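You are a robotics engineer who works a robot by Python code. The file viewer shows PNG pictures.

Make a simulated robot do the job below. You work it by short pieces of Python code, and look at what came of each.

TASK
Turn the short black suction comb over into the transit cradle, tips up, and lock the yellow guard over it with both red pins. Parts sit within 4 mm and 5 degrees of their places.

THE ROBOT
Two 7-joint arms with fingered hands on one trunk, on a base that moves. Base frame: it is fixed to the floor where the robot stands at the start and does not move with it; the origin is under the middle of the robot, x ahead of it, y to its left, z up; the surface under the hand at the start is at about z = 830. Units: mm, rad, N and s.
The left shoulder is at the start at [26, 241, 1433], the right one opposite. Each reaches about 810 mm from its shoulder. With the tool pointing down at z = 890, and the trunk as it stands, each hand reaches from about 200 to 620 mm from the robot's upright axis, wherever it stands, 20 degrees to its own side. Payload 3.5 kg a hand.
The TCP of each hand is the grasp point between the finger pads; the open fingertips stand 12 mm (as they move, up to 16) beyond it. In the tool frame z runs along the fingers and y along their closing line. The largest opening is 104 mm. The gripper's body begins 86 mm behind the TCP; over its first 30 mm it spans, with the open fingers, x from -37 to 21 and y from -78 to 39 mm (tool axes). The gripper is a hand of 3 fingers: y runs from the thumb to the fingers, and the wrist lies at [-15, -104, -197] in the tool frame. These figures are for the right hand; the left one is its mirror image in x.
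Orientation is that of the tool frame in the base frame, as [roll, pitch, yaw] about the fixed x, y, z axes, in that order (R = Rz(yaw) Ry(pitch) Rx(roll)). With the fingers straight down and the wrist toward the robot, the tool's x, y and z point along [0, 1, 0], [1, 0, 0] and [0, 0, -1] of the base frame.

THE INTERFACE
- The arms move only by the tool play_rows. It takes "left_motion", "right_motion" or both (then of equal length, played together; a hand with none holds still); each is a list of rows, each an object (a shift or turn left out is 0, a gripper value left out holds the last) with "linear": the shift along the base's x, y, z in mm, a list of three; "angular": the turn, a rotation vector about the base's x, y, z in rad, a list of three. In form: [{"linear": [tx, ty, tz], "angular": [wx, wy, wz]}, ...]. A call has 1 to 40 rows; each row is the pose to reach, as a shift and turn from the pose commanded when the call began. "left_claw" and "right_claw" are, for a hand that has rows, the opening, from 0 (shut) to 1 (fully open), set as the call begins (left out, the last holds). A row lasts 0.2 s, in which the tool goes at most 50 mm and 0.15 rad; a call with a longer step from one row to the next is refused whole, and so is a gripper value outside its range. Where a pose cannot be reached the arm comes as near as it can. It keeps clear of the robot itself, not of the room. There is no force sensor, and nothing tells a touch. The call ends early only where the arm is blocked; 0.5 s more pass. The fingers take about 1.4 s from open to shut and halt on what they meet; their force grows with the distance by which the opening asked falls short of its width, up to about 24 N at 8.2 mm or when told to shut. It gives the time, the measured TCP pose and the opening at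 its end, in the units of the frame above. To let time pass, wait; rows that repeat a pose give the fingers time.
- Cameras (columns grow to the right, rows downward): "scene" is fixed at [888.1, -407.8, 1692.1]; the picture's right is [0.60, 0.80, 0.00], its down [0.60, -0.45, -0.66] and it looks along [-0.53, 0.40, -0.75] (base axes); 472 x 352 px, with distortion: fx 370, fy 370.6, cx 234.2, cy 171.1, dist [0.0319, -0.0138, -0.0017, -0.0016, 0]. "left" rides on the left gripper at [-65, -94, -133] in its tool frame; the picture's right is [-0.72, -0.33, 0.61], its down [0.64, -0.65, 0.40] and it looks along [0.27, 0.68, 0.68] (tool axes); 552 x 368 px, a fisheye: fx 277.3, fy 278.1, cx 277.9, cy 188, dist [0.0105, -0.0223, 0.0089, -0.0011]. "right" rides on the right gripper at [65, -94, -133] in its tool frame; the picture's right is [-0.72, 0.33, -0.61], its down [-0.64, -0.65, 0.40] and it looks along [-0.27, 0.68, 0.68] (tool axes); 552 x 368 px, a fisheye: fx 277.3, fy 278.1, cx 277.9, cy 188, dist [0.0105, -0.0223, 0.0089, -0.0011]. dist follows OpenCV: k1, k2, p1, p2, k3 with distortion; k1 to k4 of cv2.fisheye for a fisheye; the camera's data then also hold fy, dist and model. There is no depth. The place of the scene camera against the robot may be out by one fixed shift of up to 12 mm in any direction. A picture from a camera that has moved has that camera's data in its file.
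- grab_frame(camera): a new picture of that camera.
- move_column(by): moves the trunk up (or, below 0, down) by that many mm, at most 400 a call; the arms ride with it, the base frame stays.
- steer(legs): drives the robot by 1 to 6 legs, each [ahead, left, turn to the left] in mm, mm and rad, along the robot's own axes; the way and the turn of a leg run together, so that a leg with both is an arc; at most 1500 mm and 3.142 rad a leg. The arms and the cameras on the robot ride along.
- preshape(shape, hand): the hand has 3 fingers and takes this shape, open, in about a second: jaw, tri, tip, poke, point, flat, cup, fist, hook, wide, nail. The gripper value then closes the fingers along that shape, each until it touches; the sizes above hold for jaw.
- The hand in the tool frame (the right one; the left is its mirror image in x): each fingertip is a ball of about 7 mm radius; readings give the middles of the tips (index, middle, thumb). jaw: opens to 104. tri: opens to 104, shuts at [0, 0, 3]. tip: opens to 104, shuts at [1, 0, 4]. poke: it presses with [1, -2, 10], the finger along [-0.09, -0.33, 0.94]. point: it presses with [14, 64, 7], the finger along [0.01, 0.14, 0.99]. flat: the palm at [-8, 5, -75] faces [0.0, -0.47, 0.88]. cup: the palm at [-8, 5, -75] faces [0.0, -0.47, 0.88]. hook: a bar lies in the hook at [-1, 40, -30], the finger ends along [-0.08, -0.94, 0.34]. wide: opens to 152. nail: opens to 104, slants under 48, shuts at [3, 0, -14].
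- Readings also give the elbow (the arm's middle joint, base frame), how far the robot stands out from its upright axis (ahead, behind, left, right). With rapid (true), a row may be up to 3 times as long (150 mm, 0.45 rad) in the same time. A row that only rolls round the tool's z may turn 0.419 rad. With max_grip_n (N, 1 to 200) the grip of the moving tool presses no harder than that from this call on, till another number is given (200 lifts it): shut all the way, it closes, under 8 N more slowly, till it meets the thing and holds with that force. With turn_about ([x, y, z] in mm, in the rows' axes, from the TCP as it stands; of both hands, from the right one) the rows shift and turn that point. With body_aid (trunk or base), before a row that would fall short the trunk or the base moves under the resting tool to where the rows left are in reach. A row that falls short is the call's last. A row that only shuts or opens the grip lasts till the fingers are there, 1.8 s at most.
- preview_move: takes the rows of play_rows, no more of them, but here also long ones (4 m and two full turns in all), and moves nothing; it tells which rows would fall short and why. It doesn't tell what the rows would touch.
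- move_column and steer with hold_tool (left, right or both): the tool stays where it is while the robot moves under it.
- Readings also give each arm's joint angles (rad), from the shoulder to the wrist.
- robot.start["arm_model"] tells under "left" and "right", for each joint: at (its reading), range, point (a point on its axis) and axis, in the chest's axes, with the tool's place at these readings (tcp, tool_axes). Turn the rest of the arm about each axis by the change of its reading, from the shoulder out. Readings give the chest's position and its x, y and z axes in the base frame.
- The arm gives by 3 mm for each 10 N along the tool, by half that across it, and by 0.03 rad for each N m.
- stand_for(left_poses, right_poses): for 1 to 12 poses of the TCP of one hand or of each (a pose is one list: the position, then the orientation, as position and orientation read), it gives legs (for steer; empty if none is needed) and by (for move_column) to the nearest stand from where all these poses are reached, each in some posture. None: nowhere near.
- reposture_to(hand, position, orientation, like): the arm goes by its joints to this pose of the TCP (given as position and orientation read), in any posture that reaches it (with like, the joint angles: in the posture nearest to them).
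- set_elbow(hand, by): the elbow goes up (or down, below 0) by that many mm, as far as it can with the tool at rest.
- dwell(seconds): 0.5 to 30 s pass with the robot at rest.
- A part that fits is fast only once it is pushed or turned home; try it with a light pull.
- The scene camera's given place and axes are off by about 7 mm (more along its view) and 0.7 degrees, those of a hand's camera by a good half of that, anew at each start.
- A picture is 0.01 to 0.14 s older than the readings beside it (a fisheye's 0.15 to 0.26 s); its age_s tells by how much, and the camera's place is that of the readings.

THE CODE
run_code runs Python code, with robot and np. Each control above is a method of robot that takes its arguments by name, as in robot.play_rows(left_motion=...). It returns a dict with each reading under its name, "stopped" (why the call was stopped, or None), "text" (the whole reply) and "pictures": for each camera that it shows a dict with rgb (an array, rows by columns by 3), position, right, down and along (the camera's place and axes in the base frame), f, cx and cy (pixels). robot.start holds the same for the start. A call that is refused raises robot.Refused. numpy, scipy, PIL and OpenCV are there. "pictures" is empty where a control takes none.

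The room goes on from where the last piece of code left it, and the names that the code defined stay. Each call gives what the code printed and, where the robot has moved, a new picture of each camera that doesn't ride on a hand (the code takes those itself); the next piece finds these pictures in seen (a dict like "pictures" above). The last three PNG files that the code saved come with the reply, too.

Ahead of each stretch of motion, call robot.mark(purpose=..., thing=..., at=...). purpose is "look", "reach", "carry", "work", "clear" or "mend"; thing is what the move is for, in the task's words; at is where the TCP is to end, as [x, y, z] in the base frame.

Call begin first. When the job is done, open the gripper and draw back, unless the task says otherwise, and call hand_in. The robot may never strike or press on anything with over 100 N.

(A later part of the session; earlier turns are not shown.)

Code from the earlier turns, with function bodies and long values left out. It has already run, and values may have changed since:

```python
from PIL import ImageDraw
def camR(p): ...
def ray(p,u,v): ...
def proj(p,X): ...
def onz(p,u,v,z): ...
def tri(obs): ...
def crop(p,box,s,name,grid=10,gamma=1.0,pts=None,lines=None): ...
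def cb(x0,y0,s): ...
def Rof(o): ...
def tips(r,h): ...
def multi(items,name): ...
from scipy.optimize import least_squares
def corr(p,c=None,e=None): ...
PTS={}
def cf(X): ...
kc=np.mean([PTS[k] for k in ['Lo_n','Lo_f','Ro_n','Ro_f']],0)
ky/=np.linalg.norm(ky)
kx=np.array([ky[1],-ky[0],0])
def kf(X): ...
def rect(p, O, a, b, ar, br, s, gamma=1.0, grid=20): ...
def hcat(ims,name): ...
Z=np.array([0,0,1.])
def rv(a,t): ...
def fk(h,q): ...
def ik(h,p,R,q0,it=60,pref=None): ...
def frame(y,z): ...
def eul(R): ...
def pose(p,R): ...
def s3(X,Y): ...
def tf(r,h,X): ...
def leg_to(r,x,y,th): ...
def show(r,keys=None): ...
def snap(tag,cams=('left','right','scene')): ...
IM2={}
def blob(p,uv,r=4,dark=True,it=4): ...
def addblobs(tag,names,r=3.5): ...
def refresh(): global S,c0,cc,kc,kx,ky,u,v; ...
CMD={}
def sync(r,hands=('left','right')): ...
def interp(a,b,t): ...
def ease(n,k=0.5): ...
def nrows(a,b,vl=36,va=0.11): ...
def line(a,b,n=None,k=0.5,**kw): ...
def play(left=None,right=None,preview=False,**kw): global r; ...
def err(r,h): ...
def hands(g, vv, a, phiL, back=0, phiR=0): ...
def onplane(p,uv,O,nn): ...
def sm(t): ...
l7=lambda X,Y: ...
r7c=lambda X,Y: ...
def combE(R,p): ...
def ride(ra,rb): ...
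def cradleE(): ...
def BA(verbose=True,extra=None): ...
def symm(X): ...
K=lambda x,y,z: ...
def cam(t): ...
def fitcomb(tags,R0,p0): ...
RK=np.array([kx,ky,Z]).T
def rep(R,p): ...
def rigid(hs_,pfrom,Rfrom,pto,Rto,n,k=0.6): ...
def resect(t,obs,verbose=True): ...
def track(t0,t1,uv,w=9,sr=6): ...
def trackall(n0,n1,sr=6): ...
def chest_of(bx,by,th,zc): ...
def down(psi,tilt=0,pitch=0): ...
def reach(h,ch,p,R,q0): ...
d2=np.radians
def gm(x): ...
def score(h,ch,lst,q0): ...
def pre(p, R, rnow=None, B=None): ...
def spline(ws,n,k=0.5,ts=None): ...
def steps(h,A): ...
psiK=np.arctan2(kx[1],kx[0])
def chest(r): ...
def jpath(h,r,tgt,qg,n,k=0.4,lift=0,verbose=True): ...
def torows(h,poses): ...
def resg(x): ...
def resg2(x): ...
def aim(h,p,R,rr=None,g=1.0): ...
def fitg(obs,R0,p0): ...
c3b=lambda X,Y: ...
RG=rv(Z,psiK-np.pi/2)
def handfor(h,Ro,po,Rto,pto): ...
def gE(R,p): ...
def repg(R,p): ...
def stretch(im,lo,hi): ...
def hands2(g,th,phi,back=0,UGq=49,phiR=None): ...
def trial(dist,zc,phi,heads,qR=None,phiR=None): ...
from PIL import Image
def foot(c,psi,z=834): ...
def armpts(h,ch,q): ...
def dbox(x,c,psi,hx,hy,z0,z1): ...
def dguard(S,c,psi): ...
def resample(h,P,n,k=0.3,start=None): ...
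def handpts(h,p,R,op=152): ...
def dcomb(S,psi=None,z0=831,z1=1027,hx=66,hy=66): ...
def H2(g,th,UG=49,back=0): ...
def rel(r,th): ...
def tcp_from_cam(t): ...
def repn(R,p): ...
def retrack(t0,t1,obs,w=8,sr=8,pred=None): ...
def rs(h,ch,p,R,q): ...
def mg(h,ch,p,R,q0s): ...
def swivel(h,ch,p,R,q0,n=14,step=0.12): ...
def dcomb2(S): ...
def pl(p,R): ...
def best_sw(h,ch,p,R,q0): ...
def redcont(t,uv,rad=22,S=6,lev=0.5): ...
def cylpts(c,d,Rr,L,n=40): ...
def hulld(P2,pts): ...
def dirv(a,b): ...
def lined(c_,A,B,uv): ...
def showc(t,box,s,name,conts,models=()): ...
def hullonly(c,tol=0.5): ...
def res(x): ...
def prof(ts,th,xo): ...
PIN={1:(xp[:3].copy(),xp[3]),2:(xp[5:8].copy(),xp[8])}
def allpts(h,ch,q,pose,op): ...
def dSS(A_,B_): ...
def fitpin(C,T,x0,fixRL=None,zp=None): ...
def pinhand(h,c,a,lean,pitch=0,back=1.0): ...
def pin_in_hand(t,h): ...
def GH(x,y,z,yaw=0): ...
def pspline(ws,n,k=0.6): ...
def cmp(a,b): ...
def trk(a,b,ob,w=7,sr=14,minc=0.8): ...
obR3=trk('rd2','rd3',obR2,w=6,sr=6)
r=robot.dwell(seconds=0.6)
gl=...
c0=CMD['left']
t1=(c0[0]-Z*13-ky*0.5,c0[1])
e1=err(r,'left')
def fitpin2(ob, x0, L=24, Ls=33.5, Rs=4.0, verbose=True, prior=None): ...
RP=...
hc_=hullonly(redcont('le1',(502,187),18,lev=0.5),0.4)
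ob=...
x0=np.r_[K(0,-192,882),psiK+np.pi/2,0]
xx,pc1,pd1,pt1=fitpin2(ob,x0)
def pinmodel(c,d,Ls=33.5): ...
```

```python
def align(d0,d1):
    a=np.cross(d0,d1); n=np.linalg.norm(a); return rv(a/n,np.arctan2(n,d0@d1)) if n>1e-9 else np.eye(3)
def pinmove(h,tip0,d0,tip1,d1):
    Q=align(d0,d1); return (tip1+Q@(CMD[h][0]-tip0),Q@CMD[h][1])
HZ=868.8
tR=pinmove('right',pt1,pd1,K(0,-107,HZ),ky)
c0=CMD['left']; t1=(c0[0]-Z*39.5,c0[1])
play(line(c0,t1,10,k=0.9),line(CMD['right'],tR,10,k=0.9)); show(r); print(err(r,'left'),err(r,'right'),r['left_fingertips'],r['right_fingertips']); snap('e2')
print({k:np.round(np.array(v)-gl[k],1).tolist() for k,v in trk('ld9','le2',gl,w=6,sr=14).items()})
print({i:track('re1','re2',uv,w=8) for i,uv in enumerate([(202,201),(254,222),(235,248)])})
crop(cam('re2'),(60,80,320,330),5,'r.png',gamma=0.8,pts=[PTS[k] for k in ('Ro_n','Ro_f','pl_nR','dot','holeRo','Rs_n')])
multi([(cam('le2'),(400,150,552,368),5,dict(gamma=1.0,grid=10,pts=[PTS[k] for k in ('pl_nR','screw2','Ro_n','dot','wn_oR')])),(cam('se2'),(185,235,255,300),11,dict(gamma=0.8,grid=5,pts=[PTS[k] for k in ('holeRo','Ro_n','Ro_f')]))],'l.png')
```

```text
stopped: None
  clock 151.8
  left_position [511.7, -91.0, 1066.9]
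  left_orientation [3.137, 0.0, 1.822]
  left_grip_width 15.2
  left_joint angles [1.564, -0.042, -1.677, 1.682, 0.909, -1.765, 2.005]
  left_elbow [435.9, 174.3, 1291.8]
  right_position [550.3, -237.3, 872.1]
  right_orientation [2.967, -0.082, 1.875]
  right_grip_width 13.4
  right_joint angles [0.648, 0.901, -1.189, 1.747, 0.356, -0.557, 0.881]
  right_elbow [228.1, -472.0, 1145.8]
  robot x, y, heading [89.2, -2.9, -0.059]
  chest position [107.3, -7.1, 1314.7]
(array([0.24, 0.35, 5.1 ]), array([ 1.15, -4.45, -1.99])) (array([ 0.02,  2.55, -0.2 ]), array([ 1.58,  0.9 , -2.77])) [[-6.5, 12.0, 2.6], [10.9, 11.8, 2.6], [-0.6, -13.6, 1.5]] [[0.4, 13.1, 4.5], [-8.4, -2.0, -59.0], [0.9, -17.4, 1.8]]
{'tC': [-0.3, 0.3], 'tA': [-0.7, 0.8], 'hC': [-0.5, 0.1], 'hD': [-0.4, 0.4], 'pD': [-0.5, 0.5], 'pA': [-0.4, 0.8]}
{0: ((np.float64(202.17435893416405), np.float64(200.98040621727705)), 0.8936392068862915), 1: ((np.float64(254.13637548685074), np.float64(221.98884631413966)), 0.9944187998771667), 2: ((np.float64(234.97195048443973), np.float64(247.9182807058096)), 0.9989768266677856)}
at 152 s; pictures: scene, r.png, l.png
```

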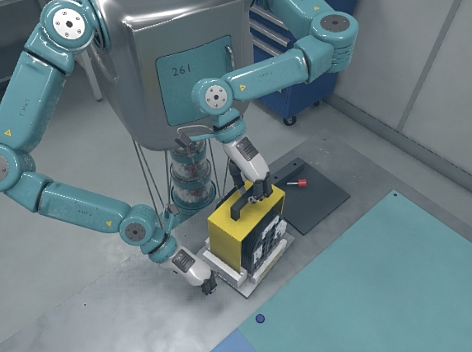

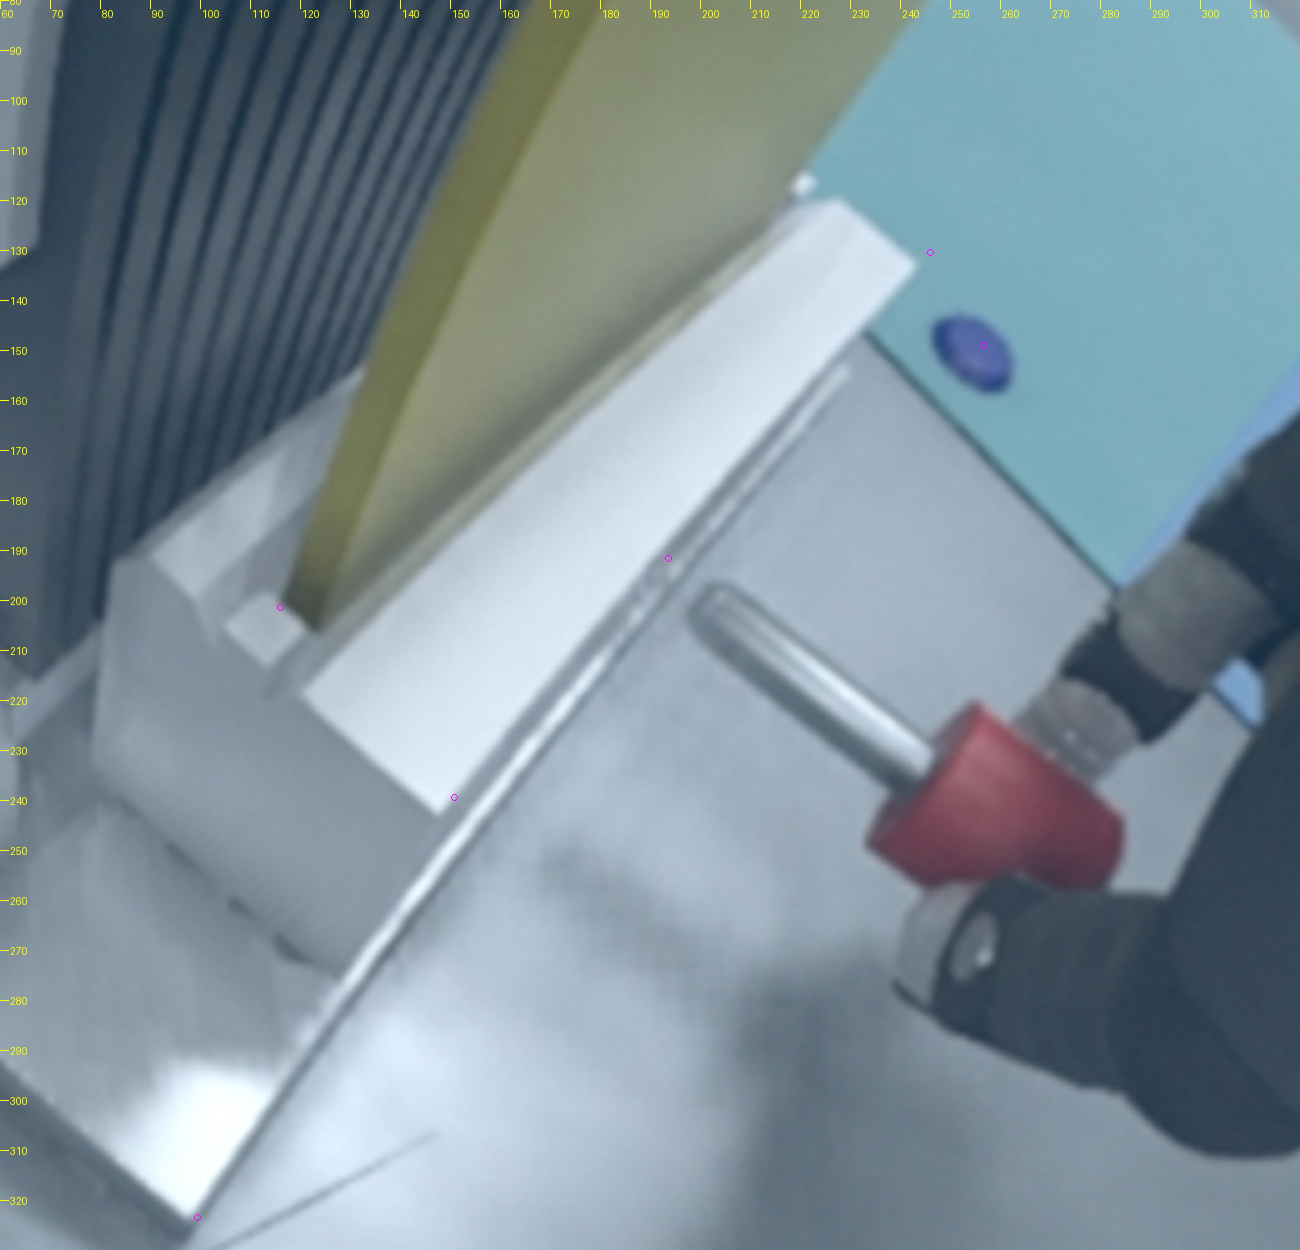

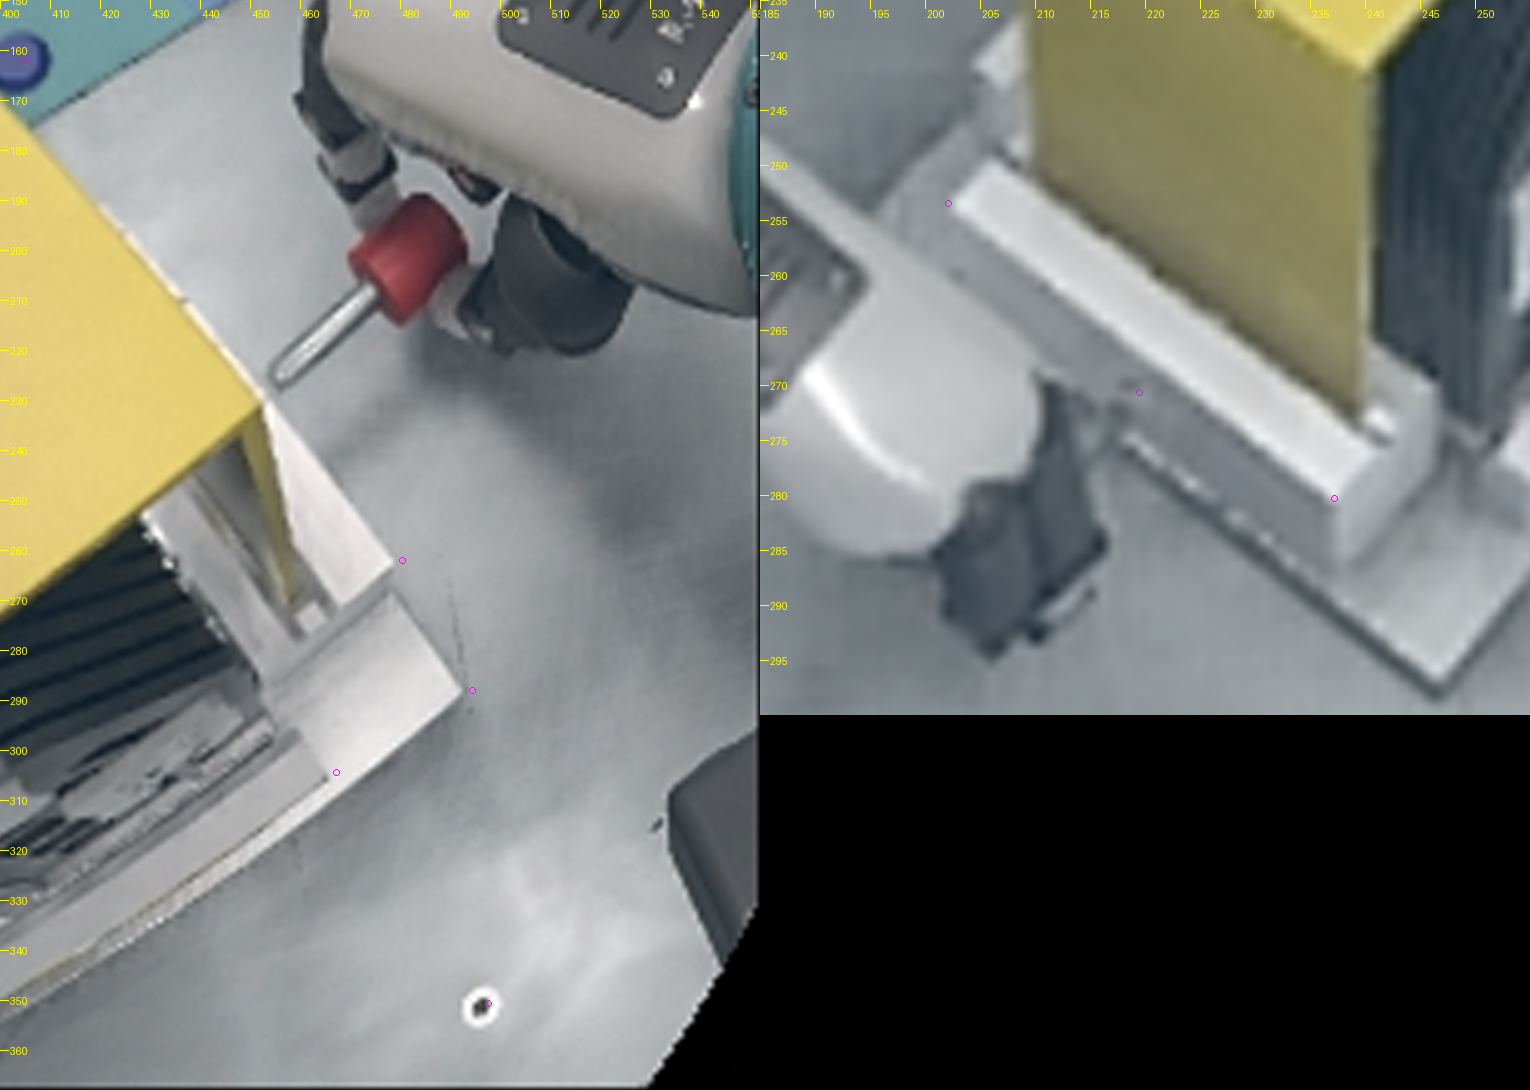

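```python
obR5={'Ro_n':(147.7,243),'Ro_f':(243.4,133),'pl_nR':(97.8,324.5),'dot':(254.8,150.3)}
resect('re2',obR5)
obL5={'pl_nR':(492.8,288.3),'screw2':(496.2,351.3),'Ro_n':(479,263.3),'wn_oR':(465.8,305.3),'dot':(403.6,162)}
resect('le2',obL5)
multi([(cam('le2'),(445,182,505,235),14,dict(gamma=0.8,grid=5)),(cam('se2'),(208,262,228,282),30,dict(gamma=1.0,grid=2))],'l.png')
hc_=hullonly(redcont('le2',(482,202),19,lev=0.45),0.4)
ob={'re2':RP,'le2':dict(head=hc_,w=0.3,tip=(455.2,226))}
x0=np.r_[K(0,-152,869),psiK+np.pi/2,0]
xx,pc2,pd2,pt2=fitpin2(ob,x0); fitpin2({'re2':RP},x0);
# same pin-in-hand as before, carried by the resected camera
def carry(t0,t1,X,vec=False):
    a,b=cam(t0),cam(t1); Ra=np.array([a['right'],a['down'],a['along']]).T; Rb=np.array([b['right'],b['down'],b['along']]).T
    return Rb@Ra.T@X if vec else np.array(b['position'])+Rb@Ra.T@(X-np.array(a['position']))
print('carried',kf(carry('re1','re2',pt1)),carry('re1','re2',pd1,True)@RK)
```

```text
re2 eps [ 1.77 -1.7  -0.94 -0.88  1.18 -1.13] res [ 0.  -0.3 -0.1 -0.1  0.   0.3  0.2  0.2]
le2 eps [ 1.08 -0.73  0.05 -0.82  2.7  -0.19] res [ 0.2  0.3 -0.   0.   0.  -0.6 -0.1 -0.1  0.1  0.3]
head [  -0.4 -150.9  870.1] tip [   2.  -106.4  867.8] dir [ 0.06  1.   -0.05] Ls,Rs [32.67  3.95] rms 0.36
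head [   2.6 -152.   867.2] tip [   3.2 -106.3  866.5] dir [ 0.01  1.   -0.01] Ls,Rs [33.76  4.01] rms 0.17
carried [   0.47 -106.46  869.5 ] [0. 1. 0.]
at 152 s; pictures: l.png
```

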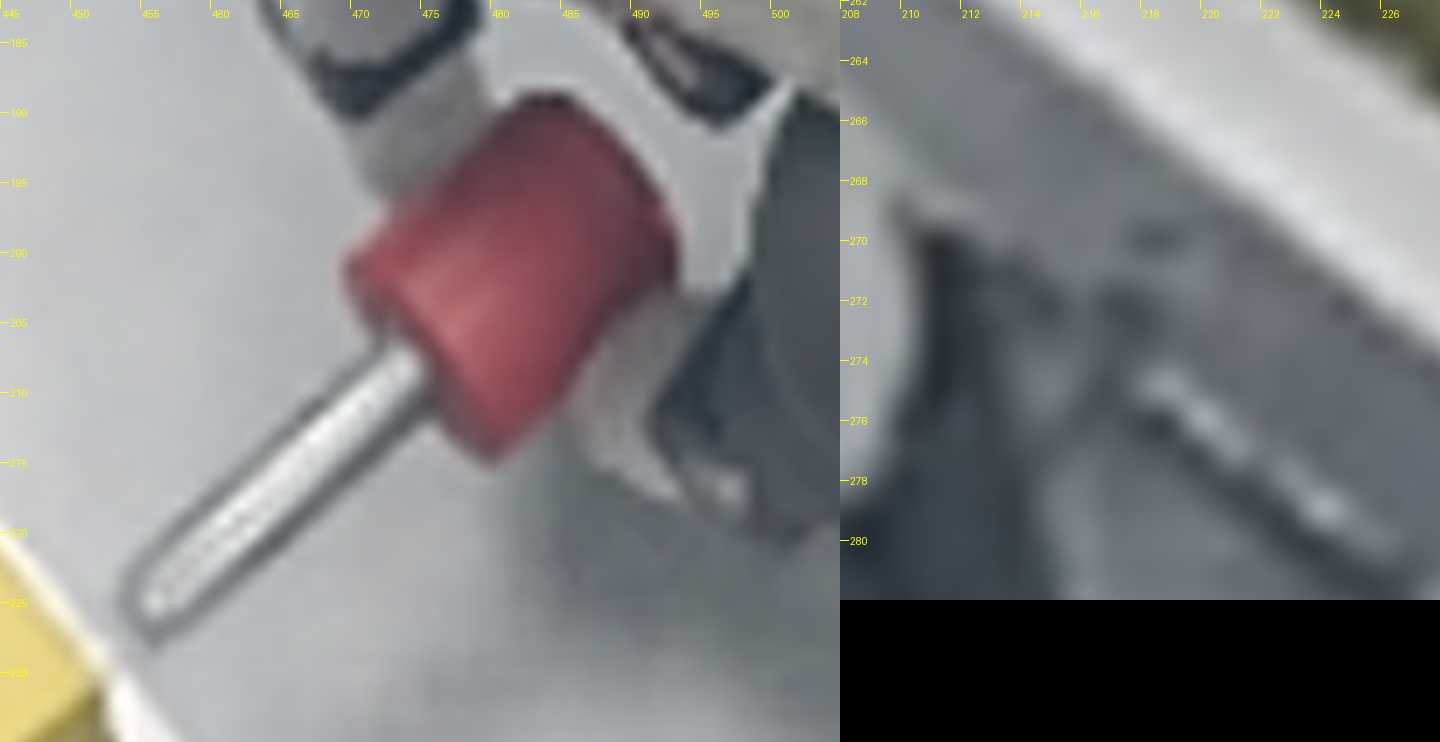

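```python
ob={'re2':RP,'le2':dict(head=hc_,w=0.2,shank=[(455,221.6),(470,207.7),(459,226.6),(474.5,212.3)],tip=(455.3,225.4)),'se2':dict(axis=[(217.2,272.4),(214.4,275.2)])}
xx,pc2,pd2,pt2=fitpin2(ob,x0); fitpin2({k:ob[k] for k in ('re2','le2')},x0); fitpin2({k:ob[k] for k in ('re2','se2')},x0)
print(proj(cam('se2'),np.array([K(0,-100.7,868.8),K(0,-106.5,868.8),K(0,-118,868.8)])))
# check the hole against the close views taken earlier
for t in ('ra4','ra6'):
    pass
resect('ra4',{'Ro_n':(222.6,99.5),'Ro_f':(102.3,225),'pl_nR':(192,66.5),'screw2':(215,72)})
im=rect(cam('ra4'),K(0,-100.7,868.8),kx,Z,(-60,60),(-25,25),10,grid=10); d_=ImageDraw.Draw(im); d_.ellipse([600-40,250-40,600+40,250+40],outline=(255,0,255)); im.save('h.png')
```

```text
head [   0.1 -151.3  869.6] tip [   0.1 -106.5  869.9] dir [-0.    1.    0.01] Ls,Rs [32.84  3.9 ] rms 0.33
head [  -0.1 -151.2  869.8] tip [   0.8 -106.5  869.1] dir [ 0.02  1.   -0.01] Ls,Rs [32.71  3.92] rms 0.31
head [   2.1 -152.   867.7] tip [  -0.5 -106.3  870.5] dir [-0.06  1.    0.06] Ls,Rs [33.83  3.93] rms 0.41
[[219.5  270.73]
 [217.9  272.5 ]
 [214.72 276.05]]
ra4 eps [ 0.65 -1.56 -1.27 -0.89  1.09  0.48] res [ 0.3 -0.4 -0.1 -0.  -0.1  0.2  0.   0.3]
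at 152 s; pictures: h.png
```

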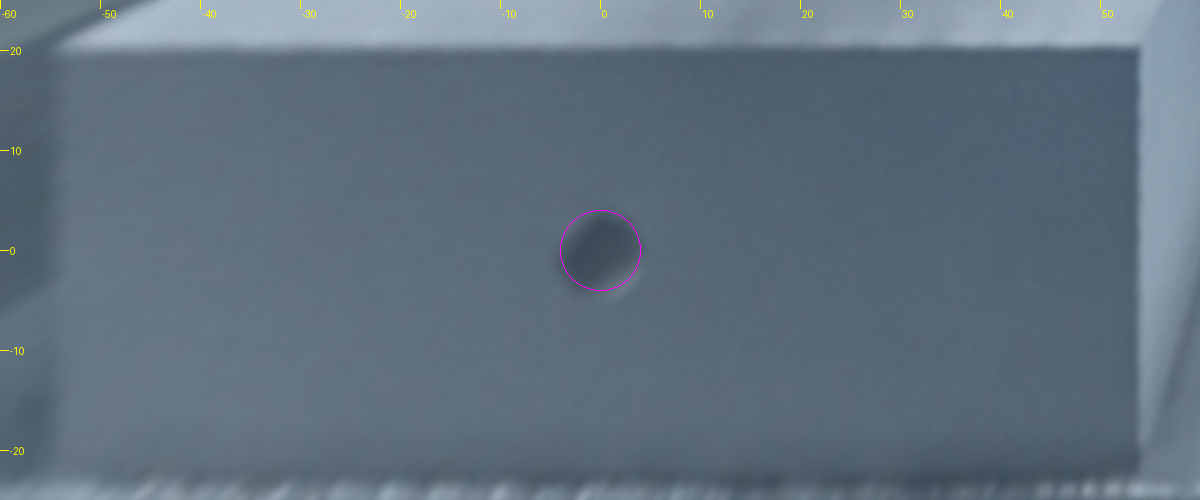

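```python
robot.mark(purpose="work",thing="first red pin (into the right hole)",at=[float(x) for x in (CMD['right'][0]+ky*39).round()])
c0=CMD['right']; a1=(c0[0]-Z*0.7-kx*0.2+ky*2,c0[1]); a2=(a1[0]+ky*13,c0[1])
play(None,[a1]+line(a1,a2,4,k=0.5)); print(kf(np.array(r['right_position'])).round(1),err(r,'right')[0]@RK,err(r,'right')[1],r['right_fingertips']); snap('e3')
print({i:track('re2','re3',uv,w=8) for i,uv in enumerate([(254,222),(235,248),(283,245)])})
multi([(cam('re3'),(130,120,310,300),4.5,dict(gamma=0.8,grid=10)),(cam('le3'),(430,180,510,250),9,dict(gamma=0.8,grid=10))],'r.png')
```

```text
[   0.6 -138.4  871.9] [ 0.03 -0.04  0.3 ] [ 0.98  2.8  -4.6 ] [[0.4, 13.1, 4.5], [-8.4, -2.0, -59.0], [0.9, -17.4, 1.8]]
{0: ((np.float64(254.06172547489405), np.float64(221.9365686327219)), 0.9933438897132874), 1: ((np.float64(235.11366441100836), np.float64(247.94528444111347)), 0.993375837802887), 2: ((np.float64(283.05705801025033), np.float64(244.74669495224953)), 0.9978442192077637)}
at 153 s; pictures: scene, r.png
```

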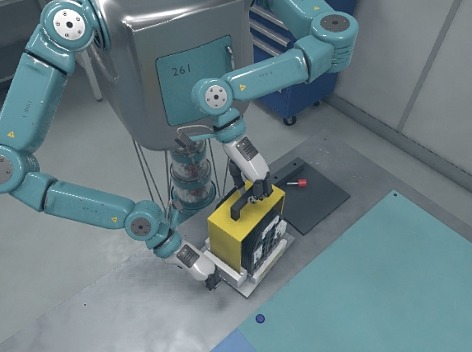

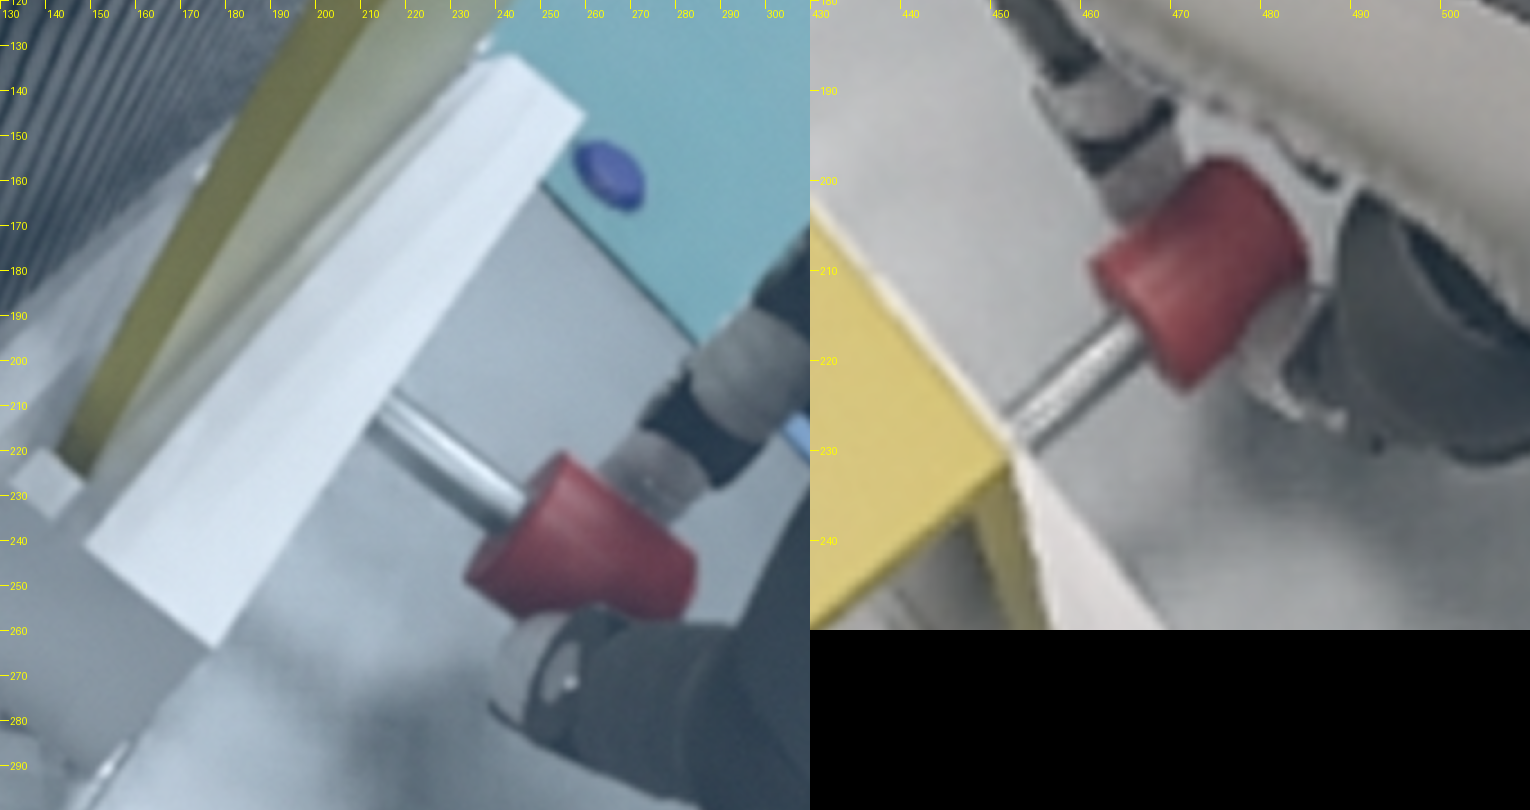

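```python
c0=CMD['right']; a2=(c0[0]+ky*27,c0[1])
play(None,line(c0,a2,8,k=0.6)); print(r['stopped'],kf(np.array(r['right_position'])).round(1),err(r,'right')[0]@RK,err(r,'right')[1],r['right_fingertips']); snap('e4')
print({i:track('re2','re4',uv,w=6,sr=12) for i,uv in enumerate([(283,245),(256,271)])})
print(err(r,'left'))
multi([(cam('re4'),(170,130,330,320),4.5,dict(gamma=0.8,grid=10)),(cam('le4'),(420,180,500,260),9,dict(gamma=0.8,grid=10))],'r.png')
crop(cam('se4'),(185,235,255,300),11,'s.png',gamma=0.8,grid=5)
```

```text
None [   0.5 -114.3  871.2] [-0.1  -2.95 -0.4 ] [-3.84 -1.86  0.15] [[0.4, 13.1, 4.5], [-8.4, -2.0, -59.0], [0.3, -16.8, 1.8]]
{0: ((np.float64(283.874178558588), np.float64(245.0358401015401)), 0.9942237138748169), 1: ((np.float64(256.18159675598145), np.float64(270.43008187413216)), 0.8101868629455566)}
(array([0.44, 0.15, 5.1 ]), array([ 0.9 , -3.48, -1.99]))
at 155 s; pictures: scene, r.png, s.png
```

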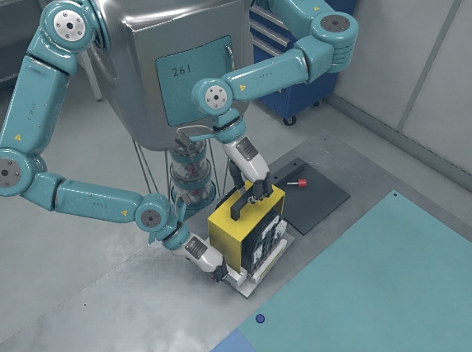

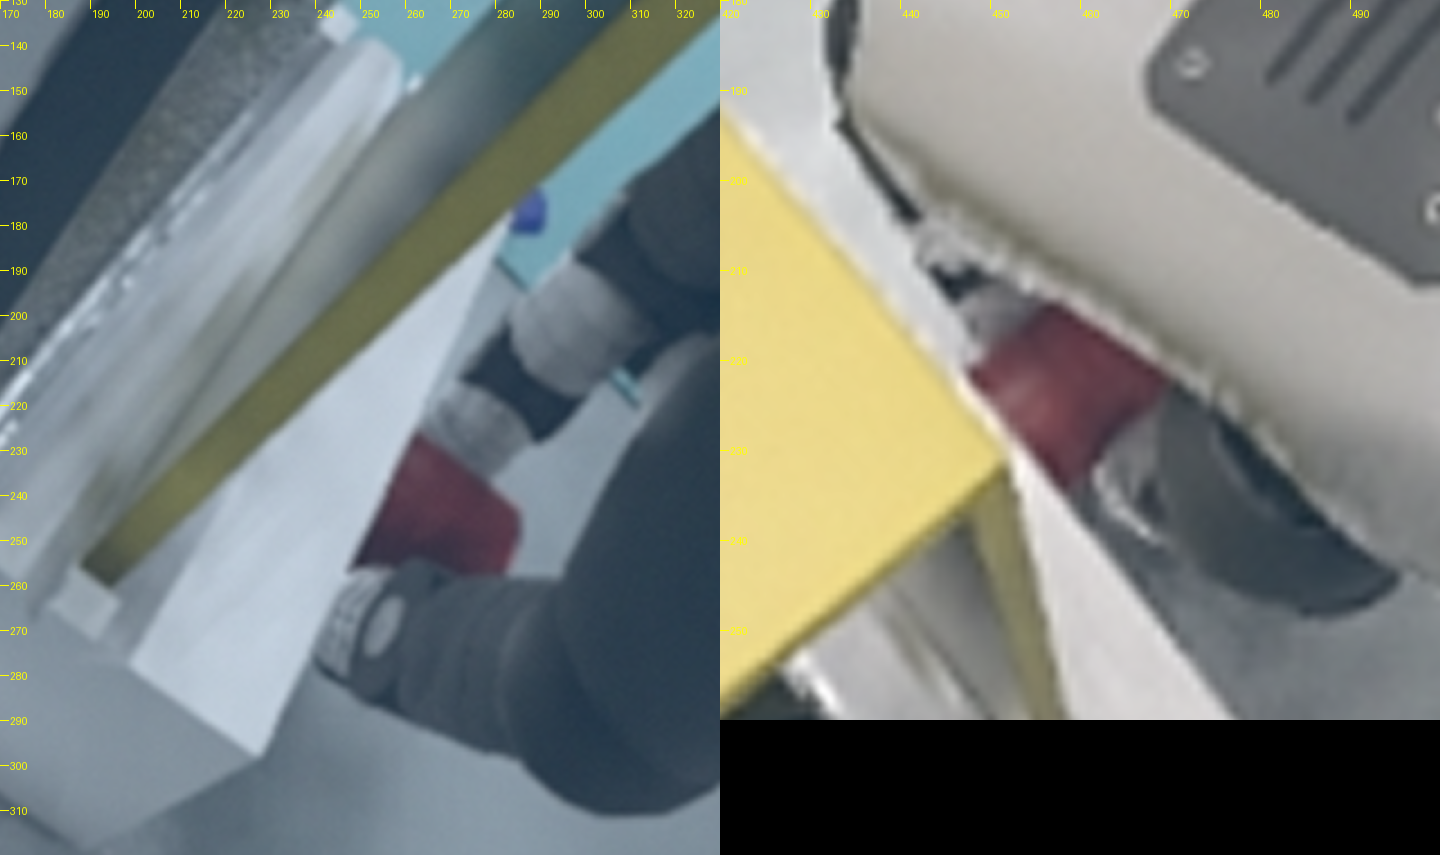

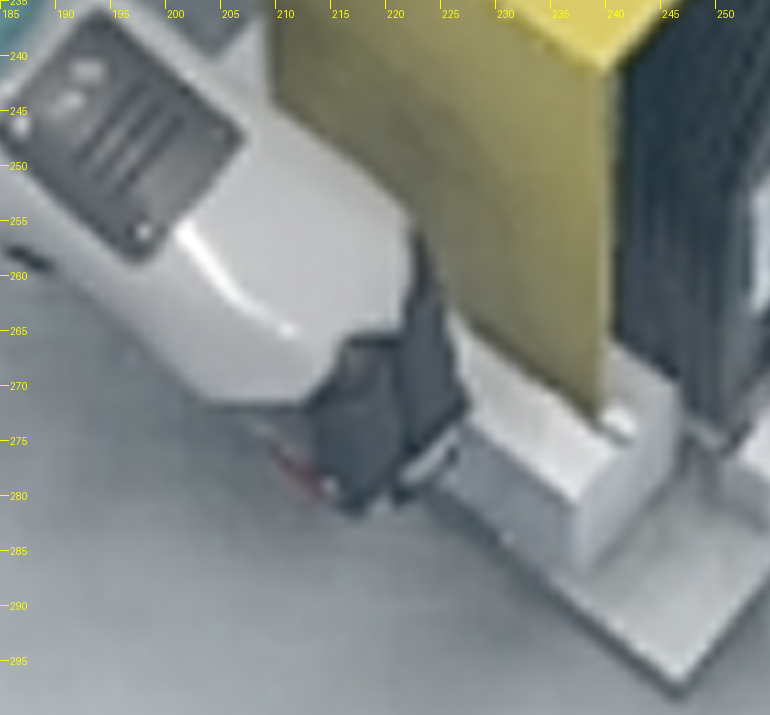

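```python
obR6={'Ro_n':(228,298.3),'Rs_o':(198.8,277.3)}
c0=CMD['right']; a2=(c0[0]-ky*4.6,c0[1])
play(None,line(c0,a2,3,k=0.5)); print(kf(np.array(r['right_position'])).round(1),err(r,'right')[0]@RK,r['right_fingertips']); snap('e5')
def dtr(a,b,uvs,w=6,sr=10):
    for uv in uvs:
        q,s=track(a,b,uv,w=w,sr=sr); print(b,uv,None if q is None else np.round(np.array(q)-uv,2),round(s,2))
dtr('re4','re5',[(283,245),(228,298),(198.8,277.3),(191,256)])
dtr('le4','le5',[(461,228),(466,221),(479,263),(489,185)],w=4,sr=5)
multi([(cam('re4'),(190,170,310,310),6,dict(gamma=0.8,grid=10)),(cam('re5'),(190,170,310,310),6,dict(gamma=0.8,grid=10))],'r.png')
```

```text
[   0.6 -114.8  871.4] [-0.03  1.12 -0.2 ] [[0.4, 13.1, 4.5], [-8.4, -2.0, -59.0], [0.3, -16.8, 1.8]]
re5 (283, 245) [0.03 0.02] 1.0
re5 (228, 298) [-0.15  0.19] 0.99
re5 (198.8, 277.3) [-0.18  0.32] 0.99
re5 (191, 256) [-0.07  0.09] 1.0
le5 (461, 228) [0.13 0.09] 0.99
le5 (466, 221) [1.01 0.96] 0.96
le5 (479, 263) [-0.08 -0.17] 0.98
le5 (489, 185) [-0.94  1.08] 0.98
at 156 s; pictures: scene, r.png
```

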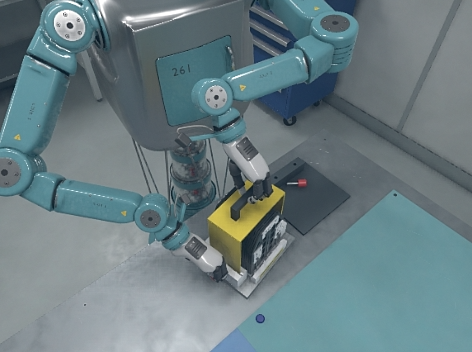

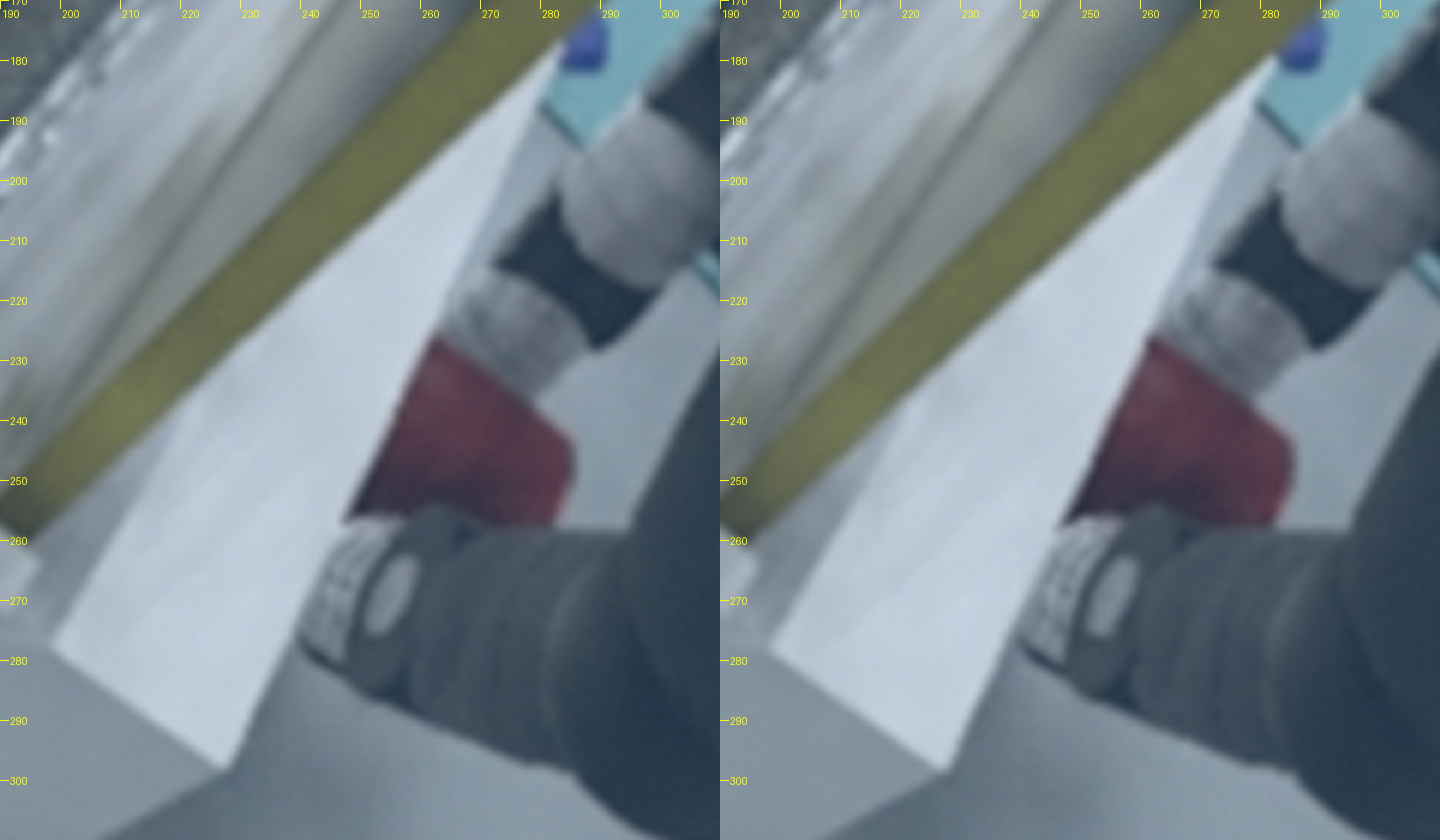

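```python
c0=CMD['right']; a2=(c0[0]-ky*1.5,c0[1])
play(None,[a2]); print(kf(np.array(r['right_position'])).round(1),err(r,'right')[0]@RK,r['right_fingertips']); snap('e6')
dtr('re5','re6',[(283,245),(228,298),(198.8,277.3),(191,256),(256,270),(275,222)])
dtr('le5','le6',[(461,228),(479,263),(489,185)],w=4,sr=5)
for t in ('re3','re4','re5','re6'): print(t,kf(tcp_from_cam(t)[0]).round(2))
```

```text
[   0.4 -114.9  871.7] [-0.15  2.54  0.1 ] [[0.4, 13.1, 4.5], [-8.4, -2.0, -59.0], [2.0, -16.3, 4.0]]
re6 (283, 245) [-0.88 -0.74] 1.0
re6 (228, 298) [-1.55 -0.81] 0.99
re6 (198.8, 277.3) [-1.35 -1.06] 0.98
re6 (191, 256) [-1.16 -0.34] 0.98
re6 (256, 270) [-0.23 -1.02] 0.96
re6 (275, 222) [-0.29 -0.12] 0.98
le6 (461, 228) [0.24 0.21] 0.98
le6 (479, 263) [-0.04 -0.11] 0.99
le6 (489, 185) [0.07 0.09] 0.95
re3 [   1.73 -139.41  872.11]
re4 [   0.22 -114.77  871.08]
re5 [   1.56 -114.75  872.21]
re6 [   1.4  -116.34  871.52]
at 156 s; pictures: scene
```

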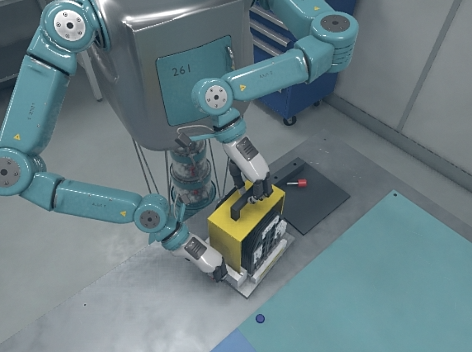

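```python
def pinhand(h,c,a,lean,pitch=0,back=1.0,up=0):
    d=dirv(a,0)
    R=down(a-np.pi/2,tilt=lean) if h=='right' else down(a+np.pi/2,tilt=-lean)
    R=rv(d,pitch)@R
    return (c-d*back+Z*up-R@np.array([0,-1.0,3.6]),R)
gL=pinhand('left',*PIN[1],d2(5),pitch=d2(-6),up=0.6); print(gL[0],'z',gL[1][:,2],'y',gL[1][:,1],'wrist',gL[0]+gL[1]@[15,-104,-197])
preL=(gL[0]+Z*95,gL[1])
c0=CMD['left']; u=(c0[0]+Z*3,c0[1])
ws=[u,(u[0]+Z*38+ky*10,u[1]),(K(5,135,1085),interp(u,preL,0.4)[1]),(K(0,235,1010),interp(u,preL,0.85)[1]),preL]
AL=[u,u]+spline(ws,20,k=0.7)
c1=CMD['right']; n1=(c1[0]+ky*2.3,c1[1])
eR=(K(-35,-255,1000),rv(ky,d2(-5))@down(psiK,tilt=d2(10)))
AR=[n1,n1]+spline([n1,(n1[0]-ky*35+Z*12,n1[1]),(K(-18,-215,935),interp(n1,eR,0.5)[1]),eR],13,k=0.8); AR+=[AR[-1]]*(len(AL)-len(AR))
print(steps('left',AL),steps('right',AR))
def dG(S): return min(min(dbox(x,kc,psiK,45,82,847,1031),dbox(x,kc,psiK,7,49,1031,1071),dbox(x,kc,psiK,68,62,847,975),dbox(x,kc,psiK,68,36,847,1017),dbox(x,kc,psiK,54,101,831,890))-rad for x,rad in S)
ch=chest(r); ql=np.array(r['left_joint angles'])
for i in range(1,len(AL),2):
    ql,t1=reach('left',ch,*AL[i],ql); SL=allpts('left',ch,ql,AL[i],46); print(i,kf(AL[i][0]).round(),round(dG(SL)),t1[:60])
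RinsL=rv(ky,d2(-10))@down(psiK,tilt=d2(-5))
o=play(AL+[gL,(K(0,200,900),RinsL),(K(0,113,872),RinsL)],AR+[AR[-1]]*3,preview=True)
```

```text
[447.27 170.24 851.56] z [-0.13 -0.02 -0.99] y [ 0.83 -0.55 -0.1 ] wrist [ 395.61  242.77 1056.31]
(np.float64(31.52638589479859), np.float64(0.07618409201021238)) (np.float64(22.809322419897956), np.float64(0.01748423190573037))
1 [   0.    0. 1065.] 11 OK  q=[ 1.74 -0.08 -1.84  1.68  1.09 -1.6   2.11] margin 0.3
3 [  -0.    3. 1083.] 16 OK  q=[ 1.81 -0.07 -1.85  1.7   1.15 -1.59  2.12] margin 0.3
5 [   0.   14. 1107.] 34 OK  q=[ 1.9  -0.03 -1.85  1.76  1.22 -1.56  2.11] margin 0.3
7 [   2.   45. 1116.] 42 OK  q=[ 1.93  0.11 -1.84  1.92  1.2  -1.51  2.04] margin 0.5
9 [   4.   96. 1102.] 43 OK  q=[ 1.86  0.33 -1.83  2.13  1.07 -1.48  1.94] margin 0.3
11 [   5.  152. 1076.] 60 OK  q=[ 1.68  0.6  -1.76  2.31  0.9  -1.46  1.72] margin 0.2
13 [   2.  196. 1049.] 84 OK  q=[ 1.43  0.84 -1.61  2.39  0.79 -1.38  1.41] margin 0.1
15 [   0.  228. 1020.] 107 OK  q=[ 1.18  1.   -1.45  2.39  0.75 -1.24  1.12] margin 0.1
17 [  0. 248. 989.] 121 OK  q=[ 0.99  1.08 -1.35  2.35  0.73 -1.11  0.93] margin 0.1
19 [  2. 262. 963.] 134 OK  q=[ 0.87  1.11 -1.31  2.29  0.73 -1.01  0.81] margin 0.2
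21 [  3. 269. 947.] 140 OK  q=[ 0.81  1.12 -1.29  2.25  0.73 -0.95  0.73] margin 0.2
every row is in reach
left fingertips at the last pose, as now bent (base frame): [[498.0, 16.0, 872.0], [494.0, 32.0, 870.0], [471.0, 15.0, 867.0]]
right fingertips at the last pose, as now bent (base frame): [[553.0, -343.0, 997.0], [538.0, -368.0, 1056.0], [524.0, -350.0, 996.0]]
at 156 s; pictures: scene
```

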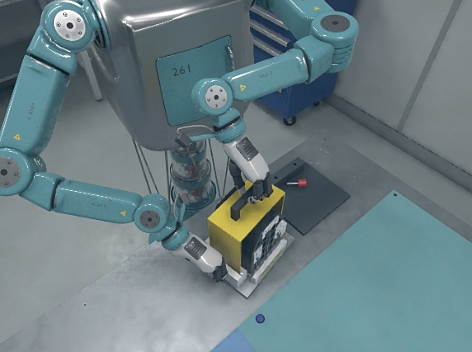

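```python
robot.mark(purpose="reach",thing="second red pin (left hand); right hand draws back",at=[float(x) for x in gL[0].round()])
play(AL,AR,left_claw=0.3,right_claw=0.45); show(r); print(err(r,'left'),err(r,'right'))
r=robot.preshape(shape='tip',hand='left'); print(r['left_fingertips'],r['left_position'],r['left_elbow'])
snap('f0')
Image.fromarray(IM2['lf0']['rgb']).resize((1104,736),Image.LANCZOS).save('l.png')
crop(cam('rf0'),(40,20,280,260),5,'r.png',gamma=0.8,pts=cylpts(K(0,-112.7,868.7),ky,11,24,n=16))
crop(cam('sf0'),(185,160,335,305),8,'s.png',gamma=0.8,pts=cylpts(K(0,-112.7,868.7),ky,11,24,n=12))
```

```text
stopped: None
  clock 161.3
  left_position [448.0, 169.9, 949.8]
  left_orientation [-3.039, 0.091, 0.998]
  left_grip_width 45.3
  left_joint angles [1.372, 1.119, -1.916, 2.257, 0.675, -0.785, 0.99]
  left_elbow [301.9, 485.5, 1266.0]
  right_position [541.7, -345.5, 1000.0]
  right_orientation [3.052, -0.172, 1.844]
  right_grip_width 46.3
  right_joint angles [1.002, 1.297, -1.276, 1.873, 1.232, -0.576, 0.377]
  right_elbow [192.2, -535.1, 1257.9]
  robot x, y, heading [89.2, -2.9, -0.059]
  chest position [107.3, -7.1, 1314.6]
(array([ 0.73, -0.34,  3.24]), array([-4.9 ,  0.17,  1.22])) (array([0.87, 1.7 , 0.  ]), array([-1.54, -1.43,  6.89]))
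[[-1.3, 58.4, 3.4], [8.6, -3.7, -45.4], [0.1, -58.4, 2.5]] [447.7, 170.2, 950.2] [302.4, 486.6, 1263.4]
at 162 s; pictures: scene, l.png, r.png, s.png
```

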